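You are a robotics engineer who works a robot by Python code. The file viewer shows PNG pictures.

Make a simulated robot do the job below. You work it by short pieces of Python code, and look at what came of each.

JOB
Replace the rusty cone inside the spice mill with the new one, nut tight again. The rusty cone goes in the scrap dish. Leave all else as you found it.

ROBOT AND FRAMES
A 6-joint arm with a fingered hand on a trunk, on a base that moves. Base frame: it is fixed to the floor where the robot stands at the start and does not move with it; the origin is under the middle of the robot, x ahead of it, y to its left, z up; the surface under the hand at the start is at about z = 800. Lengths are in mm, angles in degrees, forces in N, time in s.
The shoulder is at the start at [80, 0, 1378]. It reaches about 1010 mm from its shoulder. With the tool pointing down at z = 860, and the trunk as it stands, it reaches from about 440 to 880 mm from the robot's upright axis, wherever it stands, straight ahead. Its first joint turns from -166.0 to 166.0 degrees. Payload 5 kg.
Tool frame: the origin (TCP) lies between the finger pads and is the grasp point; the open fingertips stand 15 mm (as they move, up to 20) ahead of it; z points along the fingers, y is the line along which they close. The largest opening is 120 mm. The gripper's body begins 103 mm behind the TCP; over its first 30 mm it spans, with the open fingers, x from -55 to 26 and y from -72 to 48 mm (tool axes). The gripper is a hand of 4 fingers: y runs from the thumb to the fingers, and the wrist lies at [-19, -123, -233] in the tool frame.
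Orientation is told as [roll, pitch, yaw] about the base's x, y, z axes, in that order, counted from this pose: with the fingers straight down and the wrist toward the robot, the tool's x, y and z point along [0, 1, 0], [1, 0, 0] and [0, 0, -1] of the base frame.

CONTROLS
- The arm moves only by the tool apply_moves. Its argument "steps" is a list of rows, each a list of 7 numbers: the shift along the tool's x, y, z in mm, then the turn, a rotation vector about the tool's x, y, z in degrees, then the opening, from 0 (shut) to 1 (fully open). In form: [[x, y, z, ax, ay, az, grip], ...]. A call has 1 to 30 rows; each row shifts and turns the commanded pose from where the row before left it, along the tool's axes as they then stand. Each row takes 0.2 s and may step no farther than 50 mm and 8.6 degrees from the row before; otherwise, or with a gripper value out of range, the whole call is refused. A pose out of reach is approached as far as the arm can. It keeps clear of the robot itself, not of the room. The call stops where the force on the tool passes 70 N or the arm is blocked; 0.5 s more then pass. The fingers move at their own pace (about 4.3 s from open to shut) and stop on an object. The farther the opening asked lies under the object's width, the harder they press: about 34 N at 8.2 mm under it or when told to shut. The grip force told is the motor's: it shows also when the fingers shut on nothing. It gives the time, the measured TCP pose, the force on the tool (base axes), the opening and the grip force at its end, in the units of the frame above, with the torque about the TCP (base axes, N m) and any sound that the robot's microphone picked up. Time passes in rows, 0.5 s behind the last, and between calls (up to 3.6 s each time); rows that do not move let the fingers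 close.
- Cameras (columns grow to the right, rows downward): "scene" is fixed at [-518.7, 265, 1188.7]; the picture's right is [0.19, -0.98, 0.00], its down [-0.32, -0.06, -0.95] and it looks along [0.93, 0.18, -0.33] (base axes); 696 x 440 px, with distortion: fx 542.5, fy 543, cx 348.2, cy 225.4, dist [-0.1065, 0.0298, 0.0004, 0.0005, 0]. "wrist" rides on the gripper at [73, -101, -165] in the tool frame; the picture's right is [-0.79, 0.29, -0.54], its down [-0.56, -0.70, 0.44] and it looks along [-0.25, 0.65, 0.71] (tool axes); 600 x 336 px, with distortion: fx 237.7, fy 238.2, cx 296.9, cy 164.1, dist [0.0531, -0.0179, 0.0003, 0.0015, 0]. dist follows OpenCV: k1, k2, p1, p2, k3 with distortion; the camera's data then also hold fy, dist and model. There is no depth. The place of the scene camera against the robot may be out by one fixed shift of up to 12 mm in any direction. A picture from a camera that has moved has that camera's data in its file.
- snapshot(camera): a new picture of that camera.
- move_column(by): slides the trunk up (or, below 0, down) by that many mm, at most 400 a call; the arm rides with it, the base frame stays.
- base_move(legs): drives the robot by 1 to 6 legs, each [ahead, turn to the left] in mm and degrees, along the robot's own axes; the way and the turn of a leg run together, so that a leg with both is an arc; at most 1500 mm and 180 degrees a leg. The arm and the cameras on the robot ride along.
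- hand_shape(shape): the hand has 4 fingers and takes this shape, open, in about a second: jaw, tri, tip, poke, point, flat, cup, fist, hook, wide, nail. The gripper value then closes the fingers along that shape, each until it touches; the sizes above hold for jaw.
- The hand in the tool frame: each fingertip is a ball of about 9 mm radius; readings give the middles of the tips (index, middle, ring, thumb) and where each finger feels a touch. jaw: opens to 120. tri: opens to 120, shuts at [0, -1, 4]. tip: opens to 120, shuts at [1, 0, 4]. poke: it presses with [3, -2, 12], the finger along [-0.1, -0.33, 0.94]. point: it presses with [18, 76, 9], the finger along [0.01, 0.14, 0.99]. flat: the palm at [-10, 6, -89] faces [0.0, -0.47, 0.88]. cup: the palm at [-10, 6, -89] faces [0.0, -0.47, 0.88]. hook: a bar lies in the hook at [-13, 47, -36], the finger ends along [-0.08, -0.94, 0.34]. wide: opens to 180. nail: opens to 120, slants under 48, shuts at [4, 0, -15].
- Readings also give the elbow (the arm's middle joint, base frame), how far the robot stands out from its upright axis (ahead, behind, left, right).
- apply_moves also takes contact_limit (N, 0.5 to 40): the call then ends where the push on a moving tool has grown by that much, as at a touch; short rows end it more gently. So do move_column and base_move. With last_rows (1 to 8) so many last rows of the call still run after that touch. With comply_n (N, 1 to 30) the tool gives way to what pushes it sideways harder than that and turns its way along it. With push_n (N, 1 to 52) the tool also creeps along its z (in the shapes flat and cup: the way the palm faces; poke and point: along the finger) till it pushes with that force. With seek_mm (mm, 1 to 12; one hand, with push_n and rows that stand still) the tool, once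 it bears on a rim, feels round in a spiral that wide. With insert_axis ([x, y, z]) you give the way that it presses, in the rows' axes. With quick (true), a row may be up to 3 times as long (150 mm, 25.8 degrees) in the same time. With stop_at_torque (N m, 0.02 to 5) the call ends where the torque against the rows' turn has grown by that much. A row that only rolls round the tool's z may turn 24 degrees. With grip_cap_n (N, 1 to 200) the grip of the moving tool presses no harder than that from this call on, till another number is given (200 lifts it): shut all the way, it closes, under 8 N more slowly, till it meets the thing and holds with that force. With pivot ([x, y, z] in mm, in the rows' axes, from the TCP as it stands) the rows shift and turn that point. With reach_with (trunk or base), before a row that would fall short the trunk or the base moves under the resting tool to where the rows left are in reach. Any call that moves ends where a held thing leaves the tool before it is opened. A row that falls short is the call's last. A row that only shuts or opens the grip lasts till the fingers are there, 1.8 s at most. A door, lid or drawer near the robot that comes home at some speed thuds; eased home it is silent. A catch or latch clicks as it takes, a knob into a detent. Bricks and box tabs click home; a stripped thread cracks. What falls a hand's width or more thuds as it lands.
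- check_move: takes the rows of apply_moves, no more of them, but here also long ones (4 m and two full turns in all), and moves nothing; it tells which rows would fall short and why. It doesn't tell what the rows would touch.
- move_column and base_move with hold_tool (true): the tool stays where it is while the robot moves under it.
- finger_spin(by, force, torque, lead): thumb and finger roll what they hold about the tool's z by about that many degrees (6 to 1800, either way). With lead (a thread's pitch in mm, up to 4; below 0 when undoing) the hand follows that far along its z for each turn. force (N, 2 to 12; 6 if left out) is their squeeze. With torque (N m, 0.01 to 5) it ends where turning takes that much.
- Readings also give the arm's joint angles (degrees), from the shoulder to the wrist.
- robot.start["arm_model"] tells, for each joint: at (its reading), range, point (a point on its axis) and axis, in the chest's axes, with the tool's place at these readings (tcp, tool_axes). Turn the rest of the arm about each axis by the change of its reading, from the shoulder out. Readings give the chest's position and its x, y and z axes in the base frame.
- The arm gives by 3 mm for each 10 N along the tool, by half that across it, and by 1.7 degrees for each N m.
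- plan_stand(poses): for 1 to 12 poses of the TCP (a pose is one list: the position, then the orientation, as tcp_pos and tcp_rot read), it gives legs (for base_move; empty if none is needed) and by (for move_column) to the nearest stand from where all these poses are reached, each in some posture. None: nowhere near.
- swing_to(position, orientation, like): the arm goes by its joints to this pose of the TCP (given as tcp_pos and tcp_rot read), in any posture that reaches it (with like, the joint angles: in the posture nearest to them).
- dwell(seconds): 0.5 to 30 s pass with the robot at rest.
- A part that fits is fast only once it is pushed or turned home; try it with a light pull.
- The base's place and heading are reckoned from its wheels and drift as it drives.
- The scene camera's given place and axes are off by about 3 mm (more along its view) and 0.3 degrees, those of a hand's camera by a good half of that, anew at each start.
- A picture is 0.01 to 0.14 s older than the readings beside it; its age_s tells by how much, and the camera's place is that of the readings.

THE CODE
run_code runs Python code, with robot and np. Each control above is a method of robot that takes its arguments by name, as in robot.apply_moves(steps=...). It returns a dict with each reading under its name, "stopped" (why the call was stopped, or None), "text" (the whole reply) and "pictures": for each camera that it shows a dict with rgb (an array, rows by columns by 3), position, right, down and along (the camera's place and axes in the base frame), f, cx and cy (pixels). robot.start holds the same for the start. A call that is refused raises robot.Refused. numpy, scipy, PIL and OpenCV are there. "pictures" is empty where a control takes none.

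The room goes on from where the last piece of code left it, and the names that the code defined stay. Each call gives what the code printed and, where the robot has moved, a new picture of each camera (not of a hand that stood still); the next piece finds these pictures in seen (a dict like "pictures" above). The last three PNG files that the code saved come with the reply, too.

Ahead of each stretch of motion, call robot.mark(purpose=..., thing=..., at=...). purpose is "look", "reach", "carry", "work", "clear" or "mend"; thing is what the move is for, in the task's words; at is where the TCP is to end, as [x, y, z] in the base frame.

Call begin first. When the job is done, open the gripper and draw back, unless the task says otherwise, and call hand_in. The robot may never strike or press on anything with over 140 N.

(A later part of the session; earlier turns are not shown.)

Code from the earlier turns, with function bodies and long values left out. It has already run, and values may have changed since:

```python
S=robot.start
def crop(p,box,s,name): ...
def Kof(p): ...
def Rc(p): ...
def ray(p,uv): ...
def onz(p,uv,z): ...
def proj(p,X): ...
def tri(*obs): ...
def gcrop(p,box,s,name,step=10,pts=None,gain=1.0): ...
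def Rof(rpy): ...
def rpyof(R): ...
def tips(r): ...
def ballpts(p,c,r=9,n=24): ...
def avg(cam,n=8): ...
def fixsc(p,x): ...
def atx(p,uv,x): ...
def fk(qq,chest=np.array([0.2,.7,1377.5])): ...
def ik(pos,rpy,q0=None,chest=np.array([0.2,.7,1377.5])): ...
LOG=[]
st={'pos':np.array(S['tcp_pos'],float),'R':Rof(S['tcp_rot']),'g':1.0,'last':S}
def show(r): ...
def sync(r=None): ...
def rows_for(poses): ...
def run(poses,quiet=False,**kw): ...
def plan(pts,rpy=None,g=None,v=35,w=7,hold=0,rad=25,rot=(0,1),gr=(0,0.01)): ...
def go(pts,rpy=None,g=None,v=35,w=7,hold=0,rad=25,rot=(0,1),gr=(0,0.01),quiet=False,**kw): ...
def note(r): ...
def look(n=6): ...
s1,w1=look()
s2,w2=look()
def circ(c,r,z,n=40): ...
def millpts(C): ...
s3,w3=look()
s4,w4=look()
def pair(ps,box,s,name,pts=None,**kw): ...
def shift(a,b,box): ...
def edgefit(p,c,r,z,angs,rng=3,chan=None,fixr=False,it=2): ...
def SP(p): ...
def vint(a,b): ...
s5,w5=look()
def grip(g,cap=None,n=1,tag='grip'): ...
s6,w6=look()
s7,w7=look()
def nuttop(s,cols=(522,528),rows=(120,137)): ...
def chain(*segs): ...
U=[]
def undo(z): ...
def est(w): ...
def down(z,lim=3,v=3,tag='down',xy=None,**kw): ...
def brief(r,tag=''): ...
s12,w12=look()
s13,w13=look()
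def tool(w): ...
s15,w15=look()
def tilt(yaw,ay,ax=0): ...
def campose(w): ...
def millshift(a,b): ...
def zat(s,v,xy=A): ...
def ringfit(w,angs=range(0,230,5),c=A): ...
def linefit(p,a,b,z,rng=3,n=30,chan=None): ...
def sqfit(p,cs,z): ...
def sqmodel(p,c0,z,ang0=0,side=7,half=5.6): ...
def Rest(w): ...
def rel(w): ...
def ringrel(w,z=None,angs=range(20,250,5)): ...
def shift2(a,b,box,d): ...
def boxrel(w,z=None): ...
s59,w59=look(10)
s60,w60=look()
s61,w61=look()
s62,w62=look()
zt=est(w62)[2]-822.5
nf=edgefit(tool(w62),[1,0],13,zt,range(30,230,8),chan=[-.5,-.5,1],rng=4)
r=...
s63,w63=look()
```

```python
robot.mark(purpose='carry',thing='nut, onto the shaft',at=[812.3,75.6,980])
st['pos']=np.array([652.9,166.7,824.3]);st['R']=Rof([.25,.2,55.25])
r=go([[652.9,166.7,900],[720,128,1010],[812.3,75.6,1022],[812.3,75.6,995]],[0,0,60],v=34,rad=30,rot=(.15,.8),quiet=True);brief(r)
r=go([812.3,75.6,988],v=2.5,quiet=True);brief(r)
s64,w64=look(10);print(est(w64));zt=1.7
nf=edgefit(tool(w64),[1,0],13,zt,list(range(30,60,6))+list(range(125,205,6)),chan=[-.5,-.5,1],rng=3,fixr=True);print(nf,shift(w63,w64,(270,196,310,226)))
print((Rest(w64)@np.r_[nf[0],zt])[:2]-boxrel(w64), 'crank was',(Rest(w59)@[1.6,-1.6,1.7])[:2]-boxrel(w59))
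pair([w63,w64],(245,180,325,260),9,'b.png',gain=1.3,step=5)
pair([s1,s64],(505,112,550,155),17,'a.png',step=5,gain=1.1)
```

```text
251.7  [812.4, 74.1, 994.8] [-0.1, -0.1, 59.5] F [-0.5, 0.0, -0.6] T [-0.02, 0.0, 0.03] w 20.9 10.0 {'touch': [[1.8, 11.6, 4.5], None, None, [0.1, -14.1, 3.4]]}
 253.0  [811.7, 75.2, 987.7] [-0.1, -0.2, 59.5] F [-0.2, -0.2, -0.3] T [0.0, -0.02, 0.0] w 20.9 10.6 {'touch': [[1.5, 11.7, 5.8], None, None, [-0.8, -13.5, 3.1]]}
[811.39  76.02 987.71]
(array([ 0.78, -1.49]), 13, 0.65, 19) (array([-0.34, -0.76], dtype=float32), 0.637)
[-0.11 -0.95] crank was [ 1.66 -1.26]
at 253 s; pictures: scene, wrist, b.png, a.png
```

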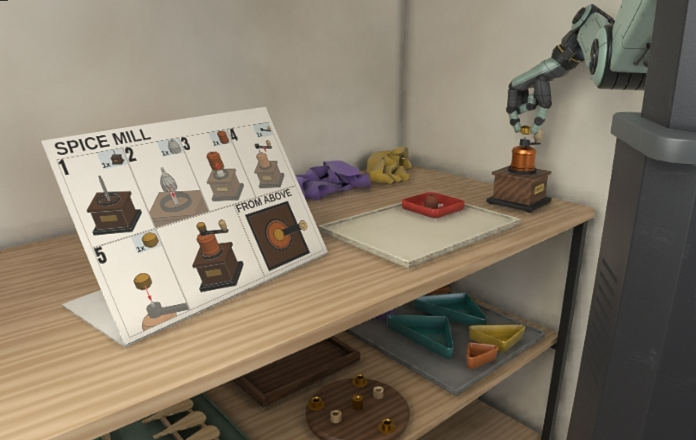

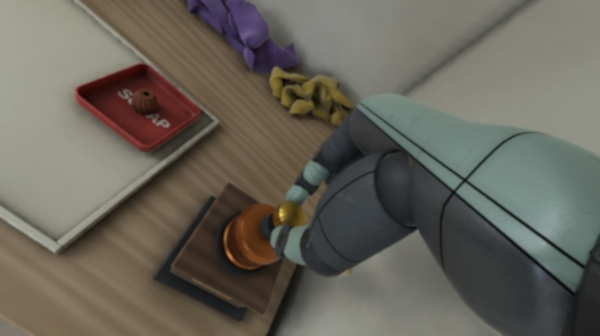

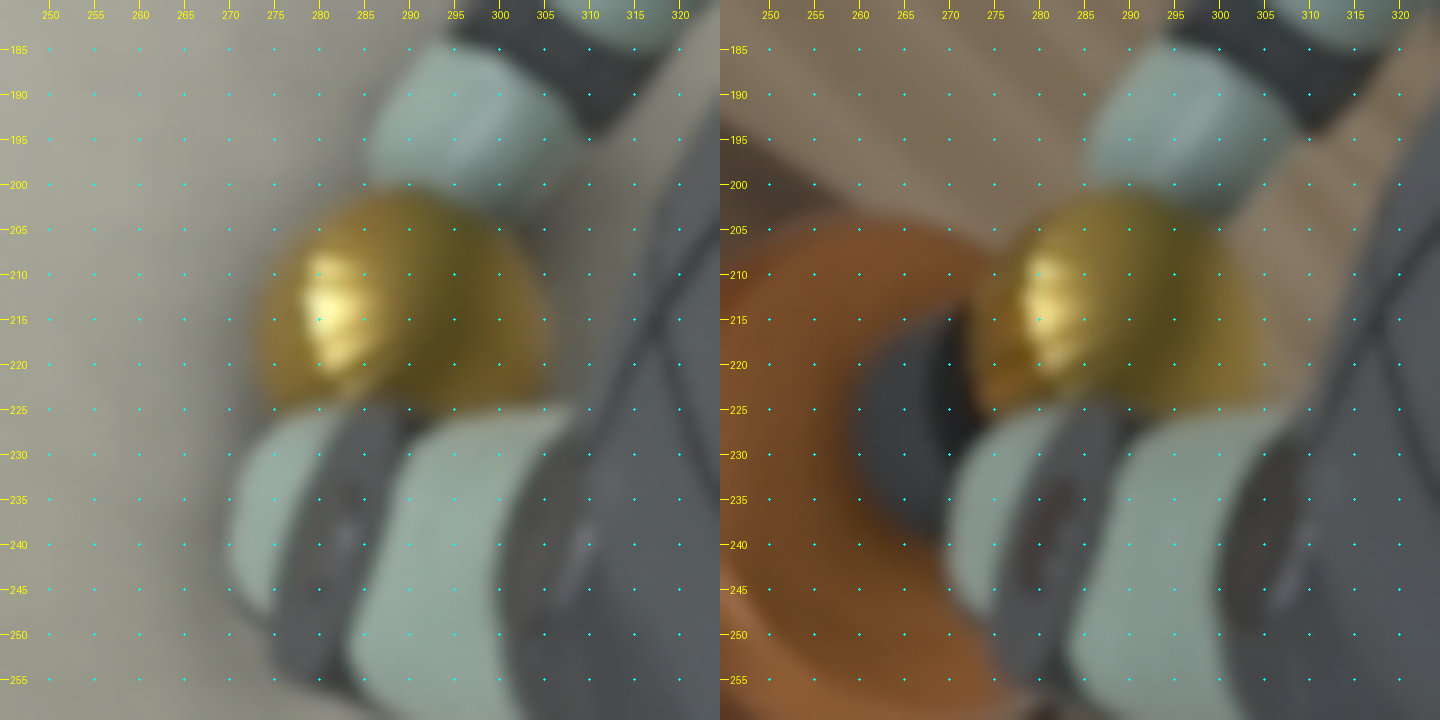

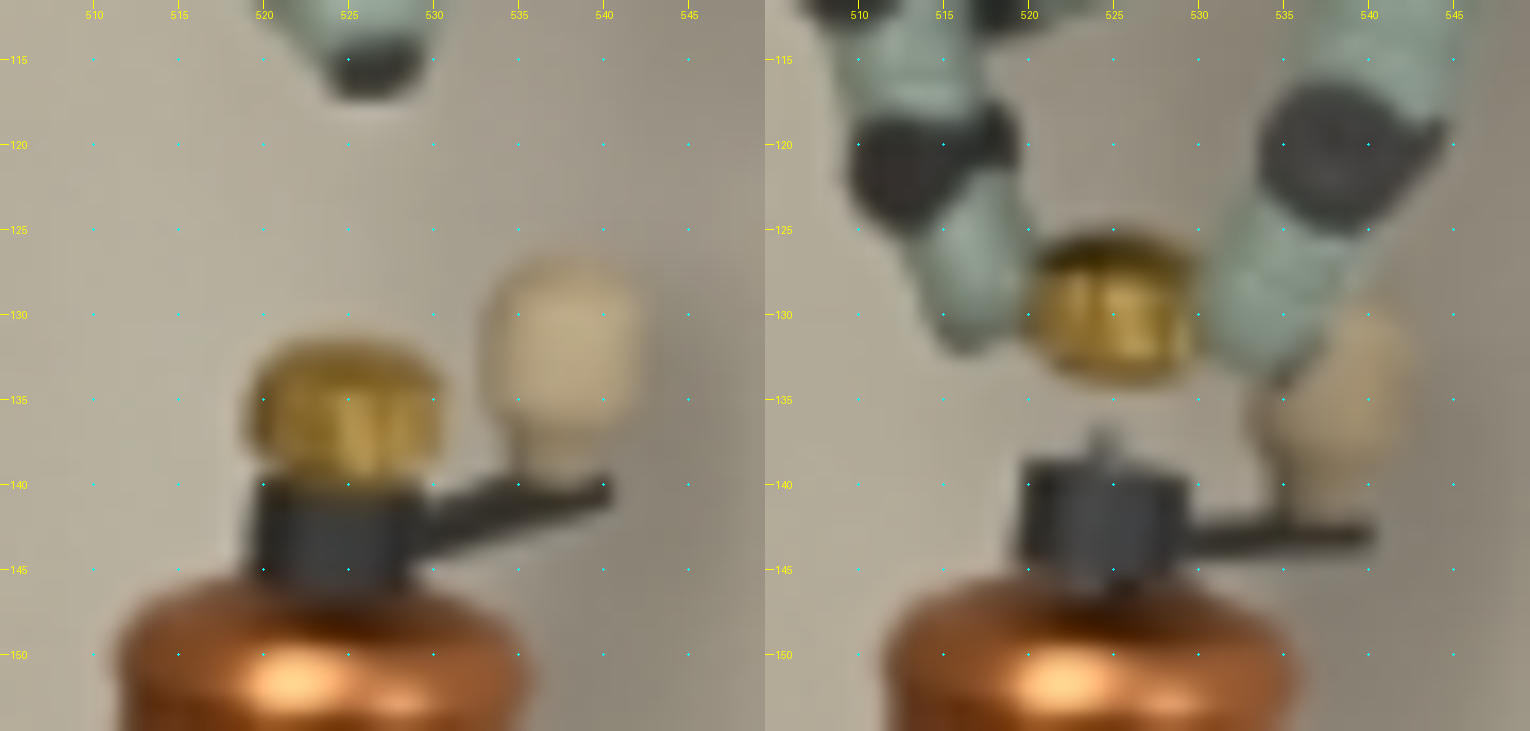

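```python
p0=st['pos'].copy();Rk=st['R'].copy()
ps=[(p0+[.9,-.2,-1.5],Rk,0)]+[(p0+[.9,-.2,-1.5-1.5*i],Rk,0) for i in range(1,10)]
r=run(ps,quiet=True,contact_limit=3);brief(r)
if r['stopped']: st['pos']=np.r_[ps[-1][0][:2],r['tcp_pos'][2]];st['R']=Rk
s65,w65=look(10);print(st['pos'],est(w65),nuttop(s65),nuttop(s64,rows=(114,131)))
nf=edgefit(tool(w65),[1,0],13,zt,list(range(30,60,6))+list(range(125,205,6)),chan=[-.5,-.5,1],rng=3,fixr=True);print(nf,(Rest(w65)@np.r_[nf[0],zt])[:2]-boxrel(w65))
pair([U[-2][1],w65],(245,180,325,260),9,'b.png',gain=1.3,step=5)
pair([U[-2][0],s65],(505,112,550,155),17,'a.png',step=5,gain=1.1)
```

```text
255.3 stopped in row 9: the force on the tool changed by as much as was aske [813.7, 74.4, 976.7] [-0.1, -0.1, 59.5] F [0.4, 0.4, -1.3] T [-0.03, -0.02, 0.0] w 21.0 10.1 {'touch': [[2.6, 12.1, 5.4], None, None, [1.5, -14.3, 4.1]]}
[813.2  75.4 976.7] [813.48  75.36 976.94] 130.06900067980965 125.39532019704434
(array([ 1.23, -1.45]), 13, 0.56, 18) [ 1.1  -0.59]
at 255 s; pictures: scene, wrist, b.png, a.png
```

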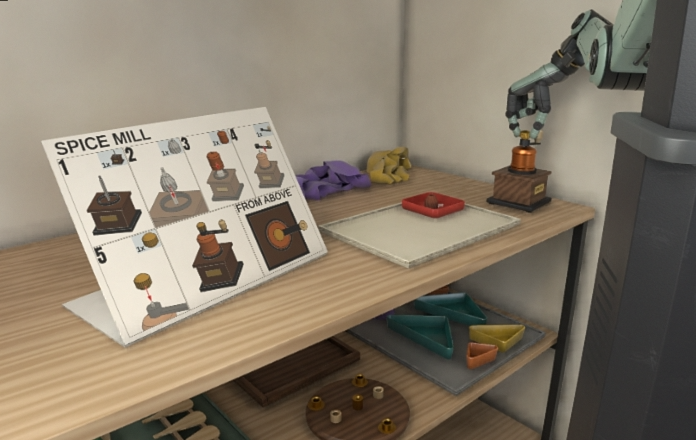

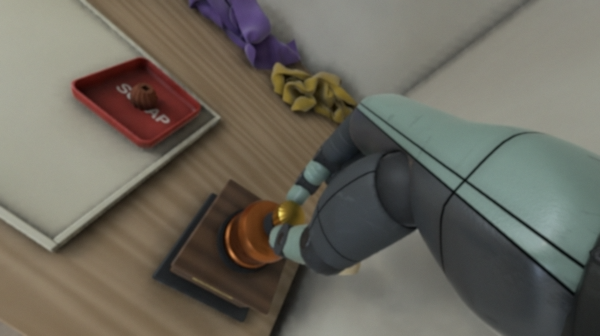

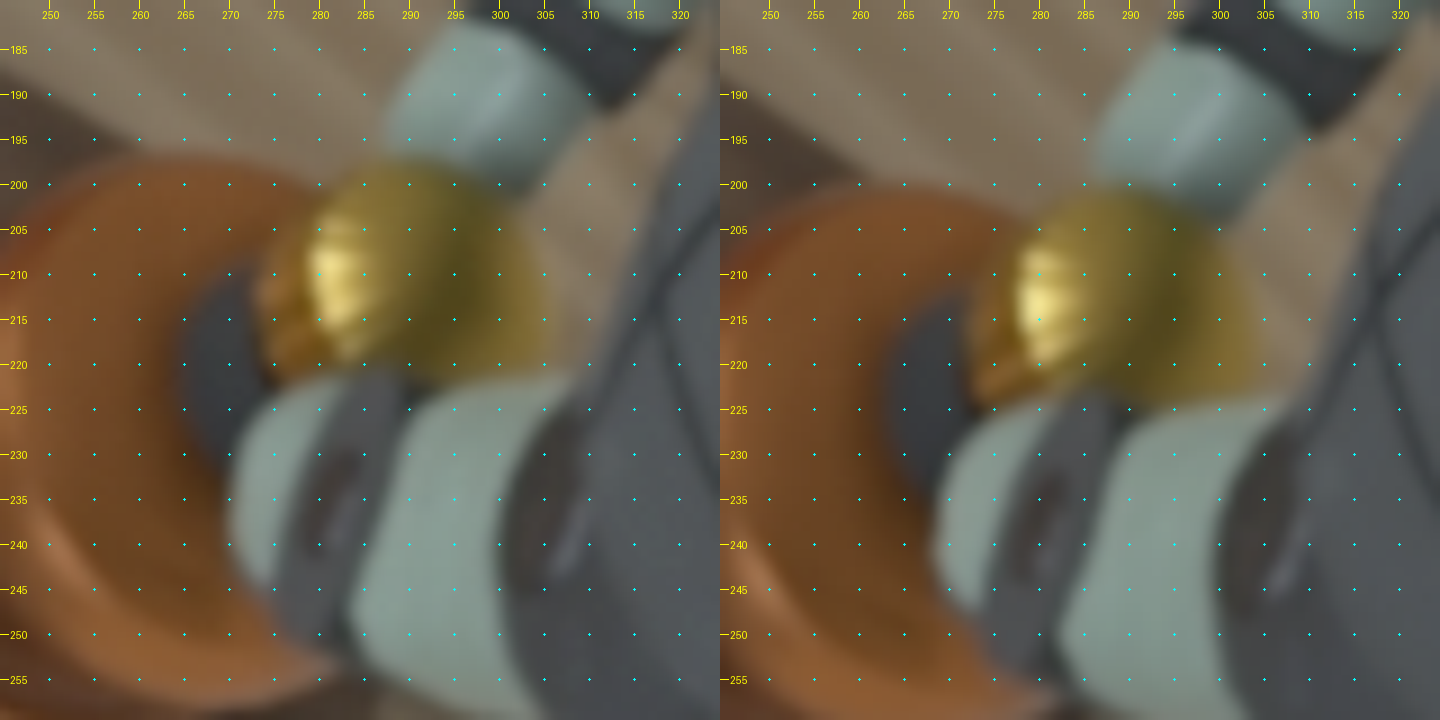

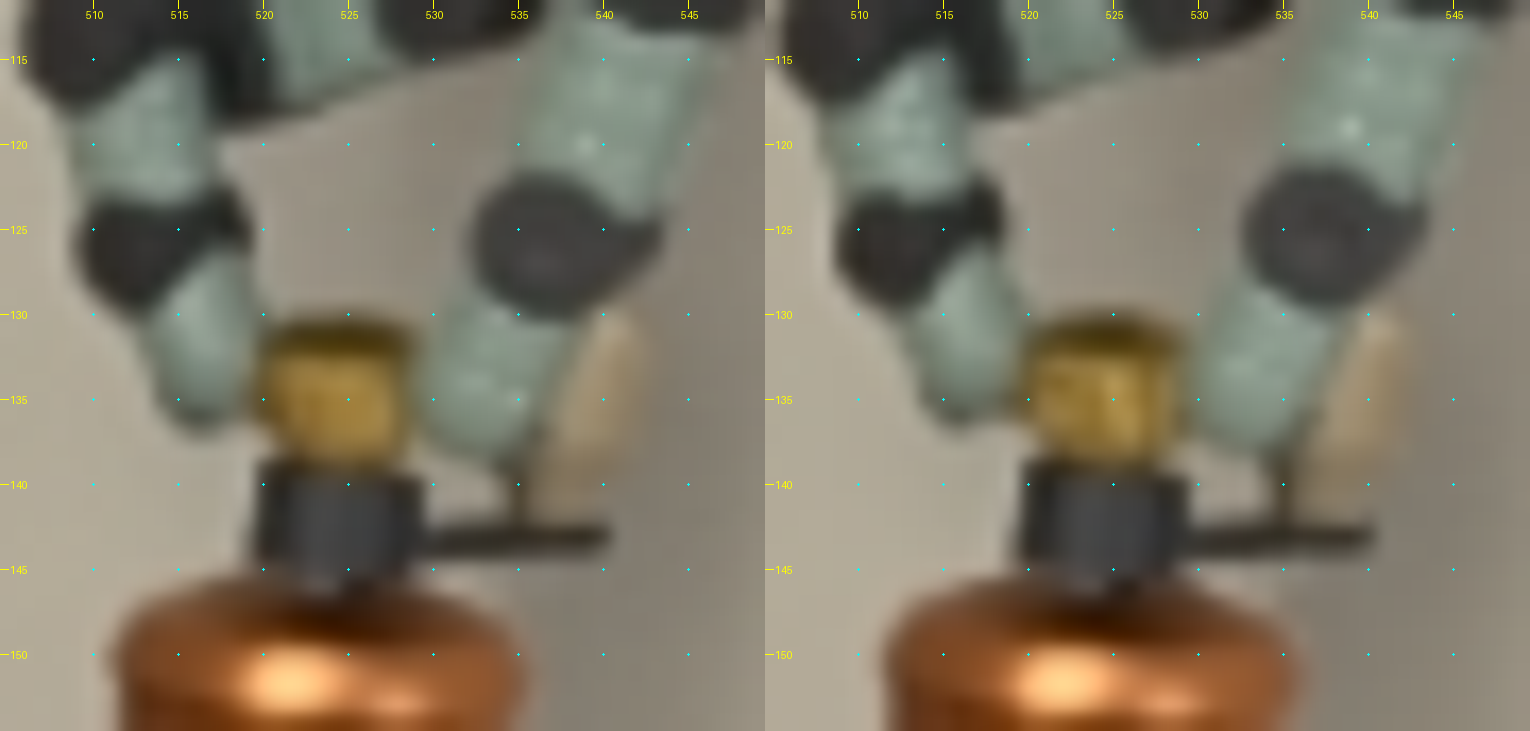

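```python
robot.mark(purpose='work',thing='screw the nut tight',at=[812,74,972])
r=go([811.7,73.2,974.8],[0,0,-60],w=13,hold=2,quiet=True,stop_at_torque=.15);brief(r,'on')
s66,w66=look();print(nuttop(s66))
if not r['stopped']:
    r=go(st['pos']+[0,0,4],v=2,hold=3,quiet=True);brief(r,'pull')
s67,w67=look();print(nuttop(s67),est(w66),est(w67));millshift(s3,s67)
pair([w66,w67],(245,180,325,260),9,'b.png',gain=1.3,step=5)
pair([s66,s67],(505,112,550,155),17,'a.png',step=5,gain=1.1)
```

```text
on 258.4  [811.6, 73.2, 976.8] [0.3, -0.2, -60.6] F [3.6, 2.36, 0.79] T [0.02, 0.01, 0.02] w 20.9 10.8 {'touch': [[1.0, 13.2, 5.4], None, None, [0.8, -14.0, 4.1]]}
130.24985689753865
pull 259.8  [811.7, 72.0, 975.8] [0.0, -0.1, -60.6] F [3.4, 3.49, -3.99] T [0.01, 0.0, 0.01] w 20.9 10.1 {'touch': [[1.2, 11.7, 4.7], None, None, [0.5, -14.0, 4.4]]}
130.25278592375366 [812.39  73.57 976.37] [811.79  72.46 976.09]
mill shift [(array([-0.02, -0.  ], dtype=float32), 0.999), (array([ 0.  , -0.03], dtype=float32), 0.998), (array([ 0.01, -0.05], dtype=float32), 0.997)]
at 260 s; pictures: scene, wrist, b.png, a.png
```

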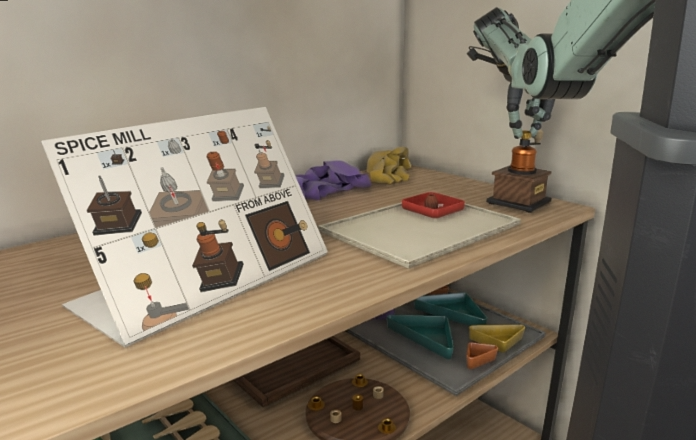

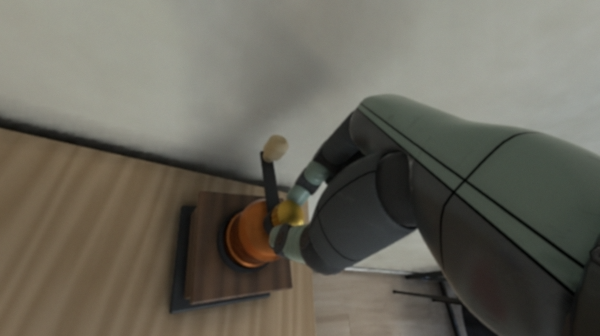

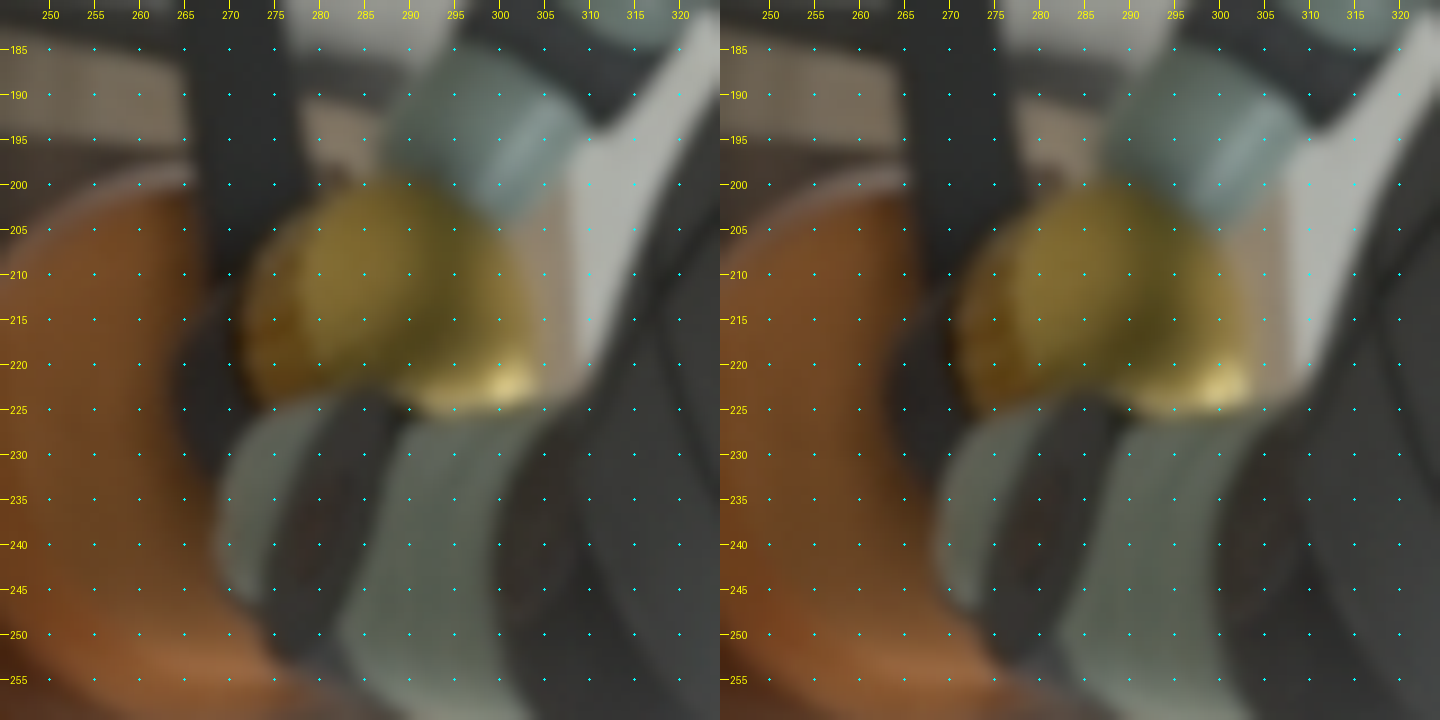

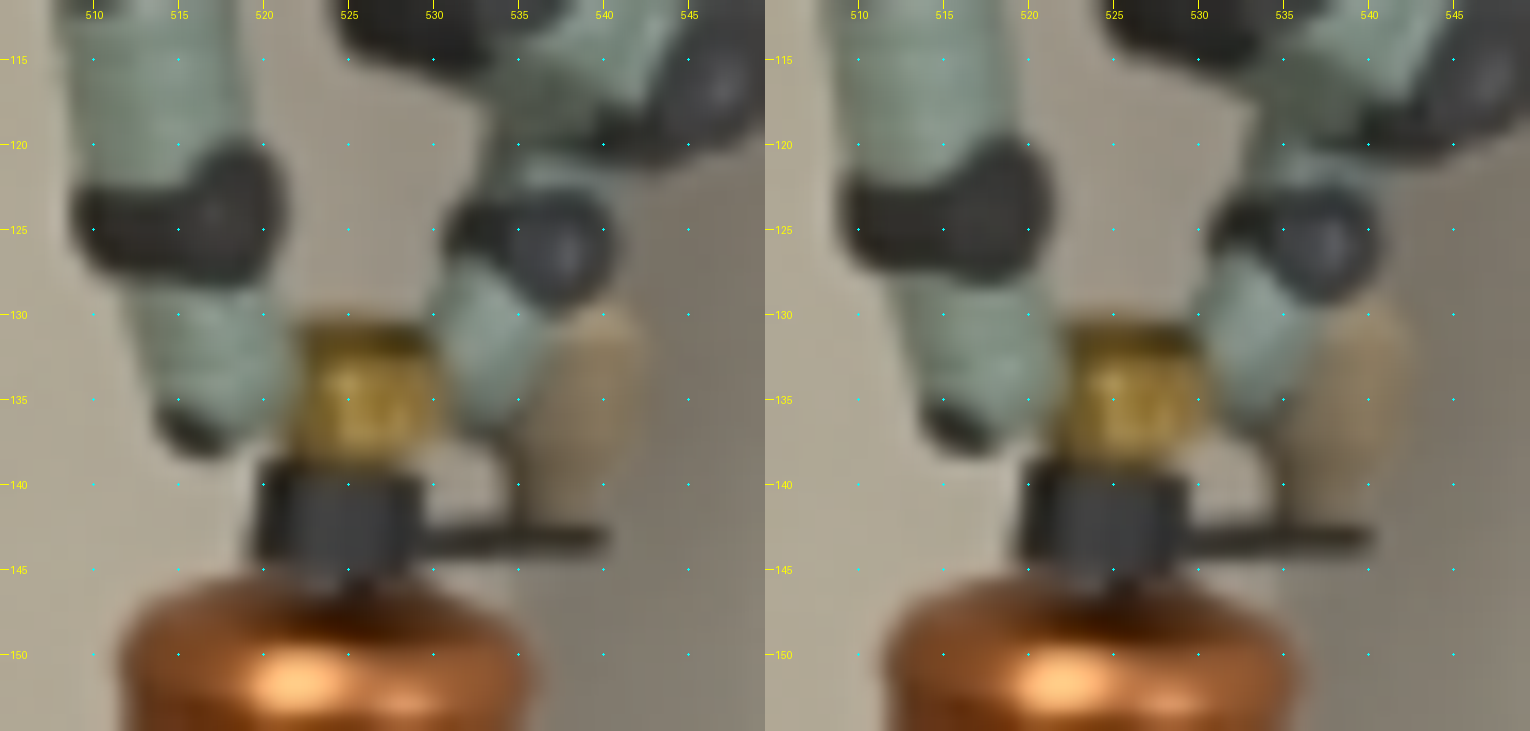

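```python
turned=120;V=[]
def stroke(tq=.12,w=18):
    global turned
    z=974.6-turned/360
    r=run(chain(dict(only=.30),dict(pts=[812.8,75.0,z],rpy=[0,0,60],w=21),dict(only=0)),quiet=True);brief(r,'regrip')
    if r['stopped']: return r
    r=go([812.8,74.2,z-.6],[0,0,-65],w=w,quiet=True,stop_at_torque=tq);brief(r,'  on')
    turned+=60-r['tcp_rot'][2]
    V.append(look(4));print(round(turned),round(nuttop(V[-1][0]),2));return r
for i in range(4):
    r=stroke()
    if r['stopped'] or np.linalg.norm(r['force'])>7: break
millshift(s3,V[-1][0])
pair([s67,V[-1][0]],(505,112,550,155),17,'a.png',step=5,gain=1.1)
```

```text
regrip 265.1  [812.0, 74.6, 973.7] [-0.2, -0.1, 59.6] F [-0.7, -1.2, -0.1] T [-0.02, -0.03, -0.01] w 22.0 10.2 {'touch': [[2.2, 13.3, 5.4], None, None, [-0.1, -13.3, 3.1]]}
  on 267.6  [812.3, 73.6, 974.1] [0.3, 0.1, -65.6] F [-0.3, 2.7, 0.4] T [0.0, 0.03, -0.02] w 20.7 10.0 {'touch': [[2.0, 12.8, 5.1], None, None, [0.6, -13.2, 4.1]]}
246 130.42
regrip 272.5  [811.9, 74.5, 975.0] [-0.1, -0.3, 59.5] F [1.0, 1.5, -0.2] T [-0.01, -0.03, -0.03] w 22.9 10.2 {'touch': [[2.3, 13.1, 5.1], None, None, [0.4, -13.0, 2.6]]}
  on 274.9  [812.4, 74.1, 974.9] [0.1, 0.1, -65.9] F [2.4, 1.7, 2.1] T [0.0, -0.01, 0.01] w 22.4 10.6 {'touch': [[1.8, 12.9, 5.7], None, None, [0.0, -12.8, 3.1]]}
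372 130.6
regrip 279.8  [812.6, 73.2, 974.9] [-0.1, -0.4, 59.7] F [0.3, 0.1, 0.7] T [0.0, -0.04, -0.01] w 22.3 10.3 {'touch': [[2.4, 13.1, 5.2], None, None, [-0.1, -13.2, 3.3]]}
  on 282.2  [812.4, 73.6, 972.1] [0.0, -0.1, -65.4] F [1.0, -0.3, 1.1] T [0.01, -0.02, 0.01] w 23.5 9.7 {'touch': [[1.1, 12.9, 4.2], None, None, [-0.3, -12.8, 2.9]]}
497 130.67
regrip 287.2  [810.6, 75.3, 972.9] [-0.1, -0.4, 59.4] F [1.0, 2.2, 0.5] T [0.03, 0.0, 0.0] w 20.8 9.9 {'touch': [[0.2, 14.0, 5.4], None, None, [-1.1, -12.9, 2.5]]}
  on 289.5  [812.5, 73.6, 971.9] [0.4, 0.0, -65.7] F [1.5, 2.9, 0.9] T [0.04, -0.01, 0.01] w 20.4 10.3 {'touch': [[1.1, 12.5, 4.9], None, None, [-0.2, -14.2, 2.8]]}
623 130.77
mill shift [(array([-0.01, -0.02], dtype=float32), 0.999), (array([-0.  ,  0.02], dtype=float32), 0.999), (array([-0.01, -0.05], dtype=float32), 0.998)]
at 289 s; pictures: scene, wrist, a.png
```

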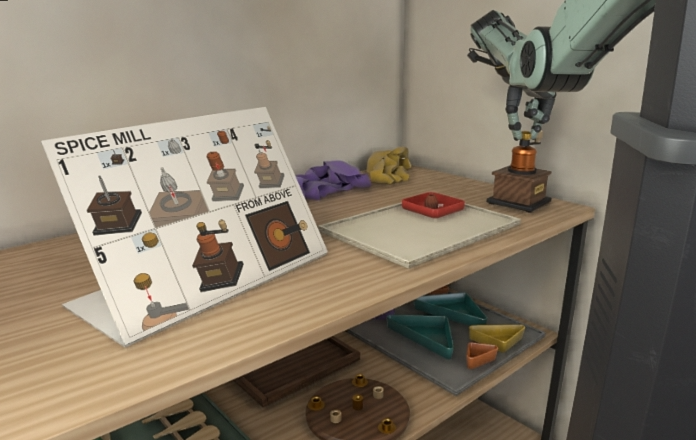

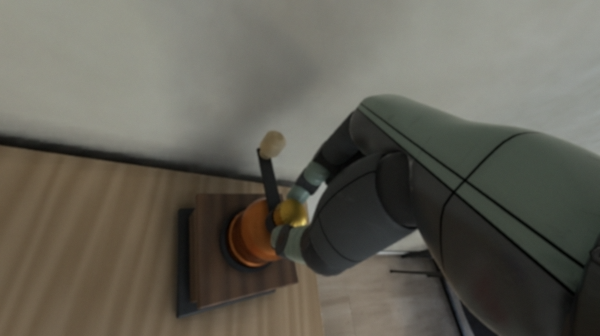

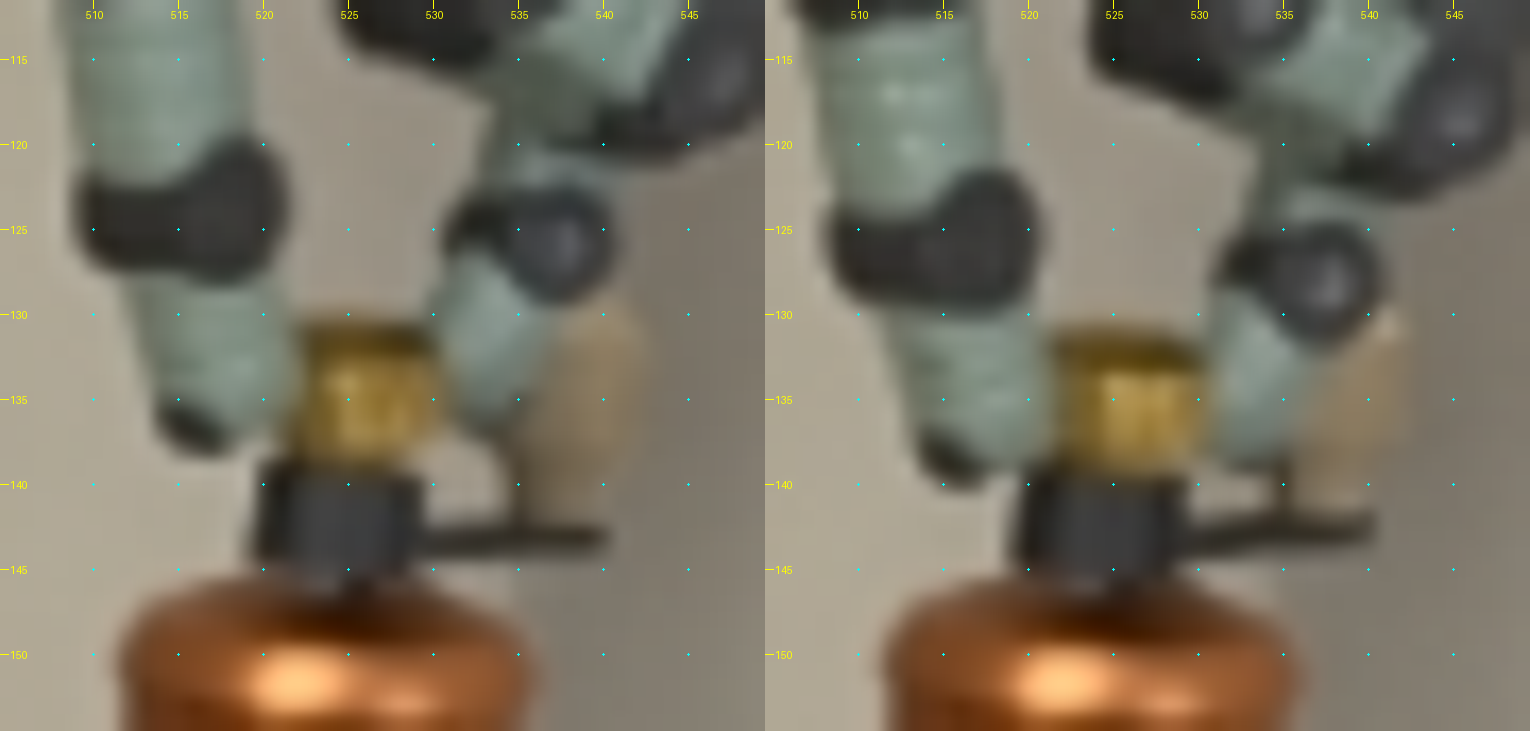

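```python
for i in range(5):
    r=stroke()
    if r['stopped'] or np.linalg.norm(r['force'])>7: break
millshift(s3,V[-1][0])
pair([s6,V[-1][0]],(505,112,550,155),17,'a.png',step=5,gain=1.1)
```

```text
regrip 294.4  [812.3, 73.8, 971.0] [-0.2, -0.3, 59.6] F [3.1, 2.0, 0.2] T [0.04, -0.03, -0.01] w 21.0 10.3 {'touch': [[2.7, 12.4, 5.0], None, None, [0.1, -13.5, 3.1]]}
  on 296.8  [812.2, 72.7, 970.0] [0.0, 0.0, -65.6] F [3.6, 0.1, 0.8] T [0.01, -0.03, 0.04] w 19.0 9.8 {'touch': [[2.1, 11.4, 4.8], None, None, [1.3, -13.2, 3.2]]}
748 130.97
regrip 301.7  [812.2, 73.2, 970.3] [0.0, -0.3, 59.4] F [-0.7, -0.7, 0.8] T [0.03, -0.03, -0.05] w 24.2 10.1 {'touch': [[2.9, 14.4, 4.1], None, None, [0.3, -12.2, 3.4]]}
  on 304.1  [811.4, 74.4, 971.6] [0.3, 0.0, -65.6] F [-2.2, 2.8, 2.5] T [0.05, 0.0, 0.03] w 24.0 10.2 {'touch': [[1.9, 12.7, 4.5], None, None, [0.8, -13.1, 4.1]]}
874 131.2
regrip 308.8  [810.9, 75.9, 970.6] [-0.1, -0.1, 59.6] F [1.7, 1.8, -0.1] T [0.03, -0.04, -0.02] w 20.9 9.8 {'touch': [[1.0, 13.2, 5.3], None, None, [-1.0, -13.7, 3.6]]}
  on 311.2  [813.1, 72.5, 969.3] [0.4, 0.0, -65.8] F [4.0, 1.6, 0.8] T [0.0, -0.01, 0.01] w 21.1 9.9 {'touch': [[0.3, 12.1, 5.7], None, None, [1.3, -13.6, 2.9]]}
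1000 131.29
regrip 315.9  [811.4, 74.0, 969.3] [0.2, -0.2, 59.6] F [0.7, 1.8, -0.4] T [0.01, 0.0, -0.02] w 22.9 9.9 {'touch': [[0.7, 13.9, 5.0], None, None, [-0.4, -12.9, 2.6]]}
  on 318.2  [811.9, 72.7, 969.7] [0.1, 0.1, -65.8] F [3.5, 3.1, 1.4] T [0.04, 0.01, -0.01] w 21.6 10.3 {'touch': [[1.1, 11.9, 5.1], None, None, [1.1, -14.1, 2.7]]}
1125 131.41
regrip 323.6  [813.2, 74.3, 968.6] [0.0, 0.0, 59.5] F [1.2, 1.4, 0.1] T [0.08, -0.01, 0.0] w 20.5 9.8 {'touch': [[2.1, 14.0, 4.9], None, None, [0.5, -12.4, 3.3]]}
  on 325.9  [812.3, 74.3, 968.7] [0.3, 0.1, -65.8] F [2.7, 2.0, -0.2] T [0.03, 0.02, 0.03] w 20.3 10.2 {'touch': [[1.2, 12.8, 4.9], None, None, [-0.1, -13.1, 2.9]]}
1251 131.51
mill shift [(array([-0.01, -0.01], dtype=float32), 0.999), (array([-0.03, -0.03], dtype=float32), 0.998), (array([ 0.03, -0.02], dtype=float32), 0.998)]
at 326 s; pictures: scene, wrist, a.png
```

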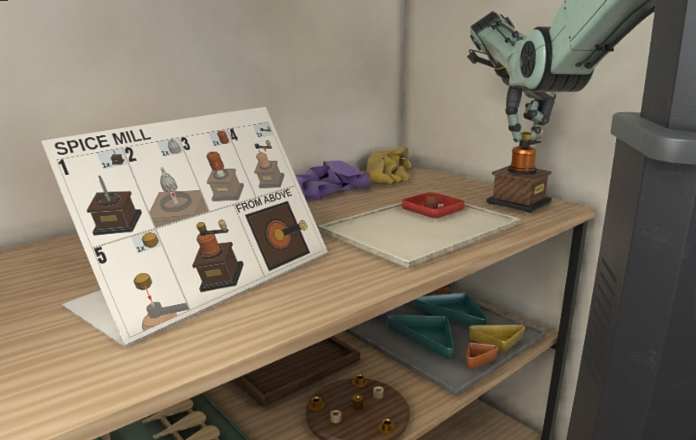

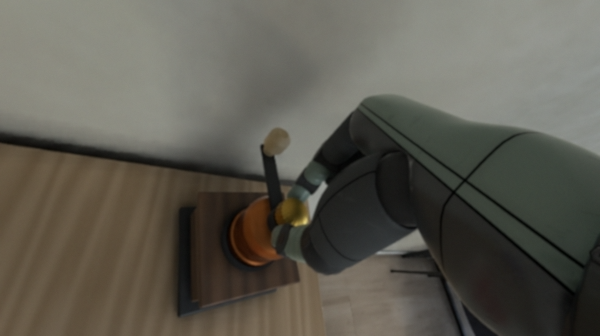

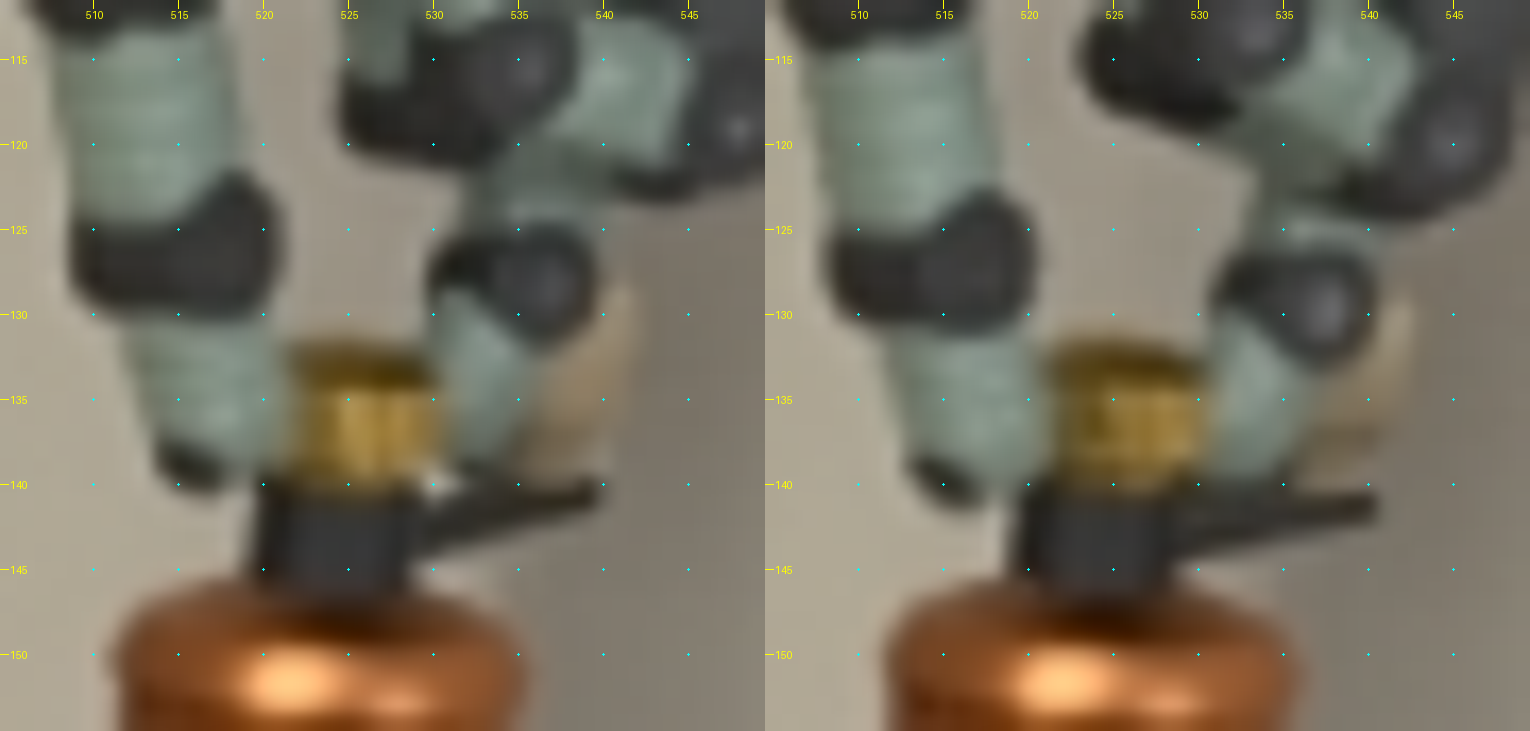

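```python
st['pos']=st['pos']+[-.7,-.7,-2.2]
for w_ in (11,7):
    r=stroke(.12,w_)
    if r['stopped'] or np.linalg.norm(r['force'])>7 or abs(r['torque'][2])>.08: break
print(r['text']);millshift(s3,V[-1][0])
pair([s1,V[-1][0]],(505,112,550,155),17,'a.png',step=5,gain=1.1)
```

```text
regrip 330.8  [812.2, 76.0, 970.1] [0.1, -0.2, 59.3] F [1.2, 1.3, 0.2] T [0.02, 0.02, -0.04] w 21.4 10.1 {'touch': [[2.1, 13.5, 4.7], None, None, [1.0, -12.9, 2.9]]}
  on 333.9  [812.1, 72.6, 970.2] [0.4, -0.1, -65.6] F [2.9, -0.4, 0.9] T [-0.02, -0.02, 0.02] w 21.2 10.1 {'touch': [[2.5, 12.0, 3.7], None, None, [0.7, -14.0, 3.2]]}
1377 131.6
regrip 338.9  [811.6, 74.4, 972.0] [-0.2, -0.3, 59.3] F [0.3, 0.4, 0.3] T [0.05, -0.01, -0.03] w 24.2 10.0 {'touch': [[1.5, 14.2, 4.9], None, None, [0.9, -13.6, 2.2]]}
  on 343.3  [812.7, 75.3, 971.3] [0.4, 0.0, -65.9] F [0.9, 0.1, 0.7] T [-0.05, 0.01, 0.03] w 24.0 9.9 {'touch': [[2.0, 12.6, 6.1], None, None, [0.0, -12.7, 3.3]]}
1503 131.72
t: 343.3
tcp_pos: [812.7, 75.3, 971.3]
tcp_rot: [0.4, 0.0, -65.9]
force: [0.9, 0.1, 0.7]
torque: [-0.05, 0.01, 0.03]
grip_width: 24.0
finger_force: 9.9
shape: tip
fingertips: [[1.3, 19.4, 4.8], [-11.2, -3.8, -68.7], [-33.2, -5.0, -77.8], [0.2, -21.1, 2.8]]
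touch: [[2.0, 12.6, 6.1], -, -, [0.0, -12.7, 3.3]]
joint angles: [-15.0, 52.6, 0.0, 51.0, -36.6, -95.1, 74.8]
elbow: [415.4, 90.6, 1160.8]
joints allow a turn about the tool's z of: [20.0, -140.0]
trunk travel left (down, up): [-657.0, 183.0]
robot x, y, heading: [-0.7, -4.2, -0.1]
stands out: [857.0, 296.0, 338.0, 338.0]
chest position: [0.6, -0.5, 1377.7]
chest axes: [[1.0, -0.0001, -0.0001], [0.0001, 1.0, -0.0001], [0.0001, 0.0001, 1.0]]
mill shift [(array([ 0.01, -0.03], dtype=float32), 0.999), (array([ 0.01, -0.03], dtype=float32), 0.998), (array([ 0.01, -0.02], dtype=float32), 0.997)]
at 343 s; pictures: scene, wrist, a.png
```

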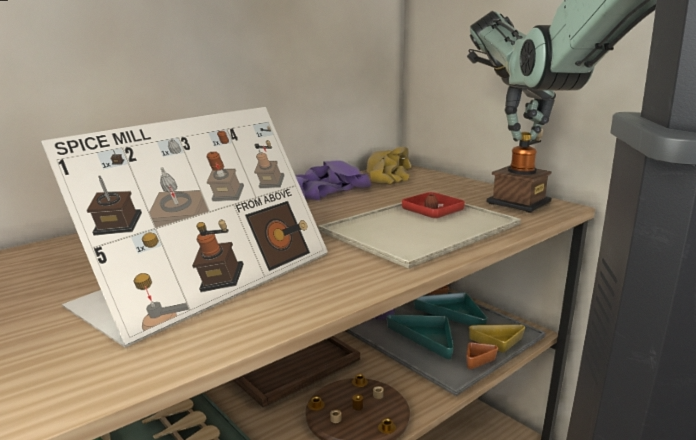

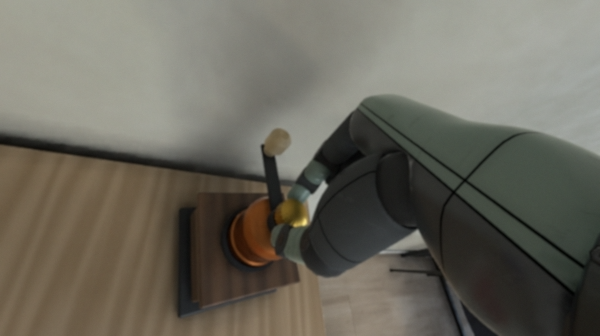

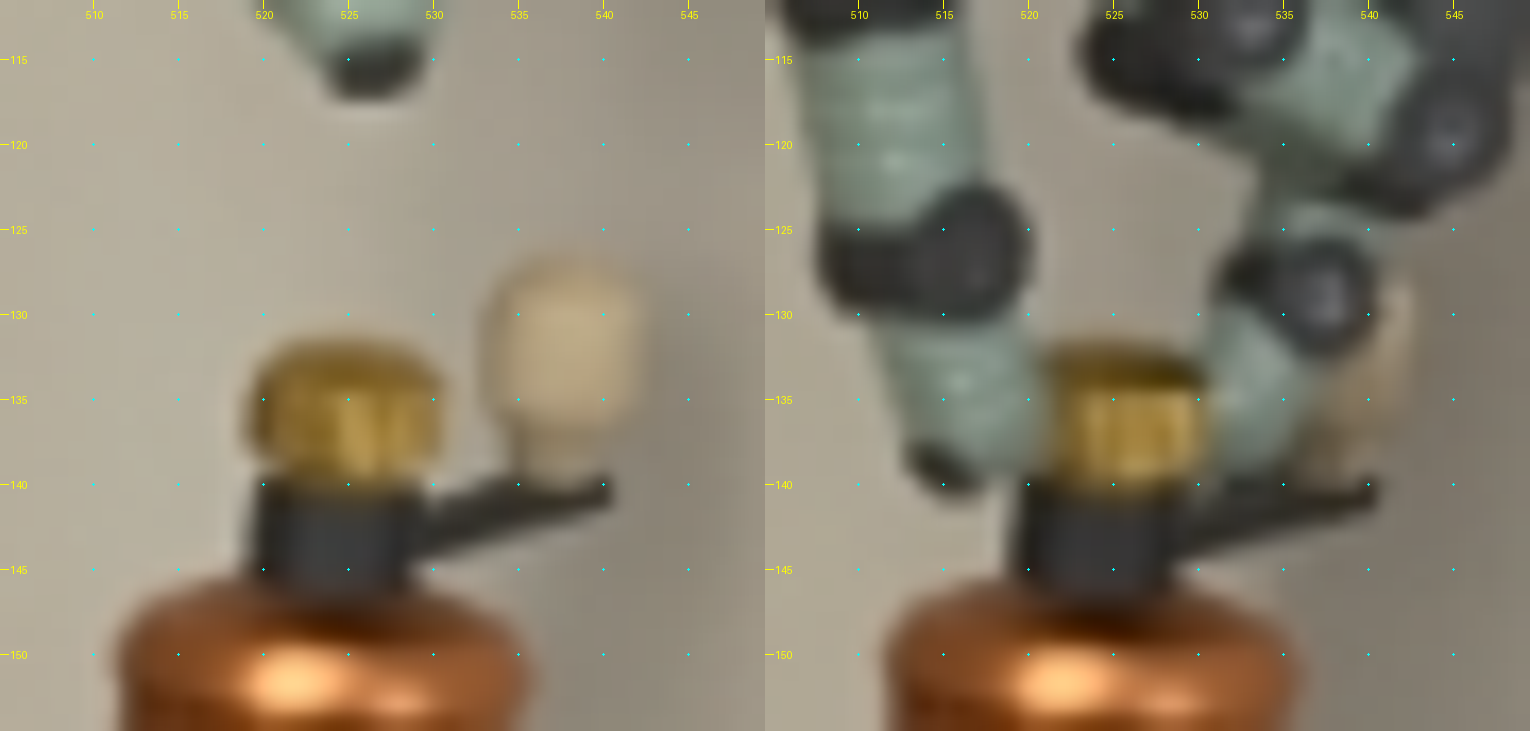

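```python
D=[robot.dwell(seconds=.5) for i in range(3)]
print([d['torque'] for d in D],[d.get('mean force') for d in D],[k for k in D[0] if k not in S])
print('free',np.mean([l['torque'][2] for l in LOG if l['finger_force']<1]),np.std([l['torque'][2] for l in LOG if l['finger_force']<1]))
print([v[1]['r']['torque'][2] for v in V]);print([u[1]['r']['torque'][2] for u in U])
def armend(s):
    a=s['f32'][137:147,538:540].mean((1,2));a=a.max()-a;a=np.clip(a-a.max()*.45,0,None);return round(137+(a*np.arange(10)).sum()/a.sum(),2)
print([armend(s) for s in (s1,s2,s3,s4,s5,s6,s7)],[armend(u[0]) for u in U],[armend(v[0]) for v in V])
pair([w5]+[v[1] for v in V[-3:]],(255,120,315,250),6,'b.png',gain=1.4,step=10)
```

```text
[[-0.04, -0.01, 0.0], [0.0, 0.01, 0.02], [0.03, -0.02, 0.03]] [[1.55, -0.3, 0.74], [0.94, 0.01, 0.72], [0.57, 0.4, 0.51]] ['mean force', 'touch']
free 0.0008333333333333333 0.022157893000513885
[-0.02, 0.01, 0.01, 0.01, 0.04, 0.03, 0.01, -0.01, 0.03, 0.02, 0.03]
[-0.01, 0.01, -0.03, -0.03, -0.02, -0.02, -0.03, -0.04, -0.06, -0.01, 0.03]
[np.float64(140.95), np.float64(140.97), np.float64(140.98), np.float64(140.72), np.float64(140.8), np.float64(140.72), np.float64(141.26)] [np.float64(141.43), np.float64(141.58), np.float64(142.05), np.float64(142.36), np.float64(142.57), np.float64(143.03), np.float64(143.06), np.float64(143.25), np.float64(143.29), np.float64(143.29), np.float64(143.32)] [np.float64(143.26), np.float64(143.23), np.float64(143.06), np.float64(142.76), np.float64(142.45), np.float64(142.31), np.float64(142.19), np.float64(141.69), np.float64(141.48), np.float64(141.36), np.float64(141.1)]
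at 345 s; pictures: scene, wrist, b.png
```

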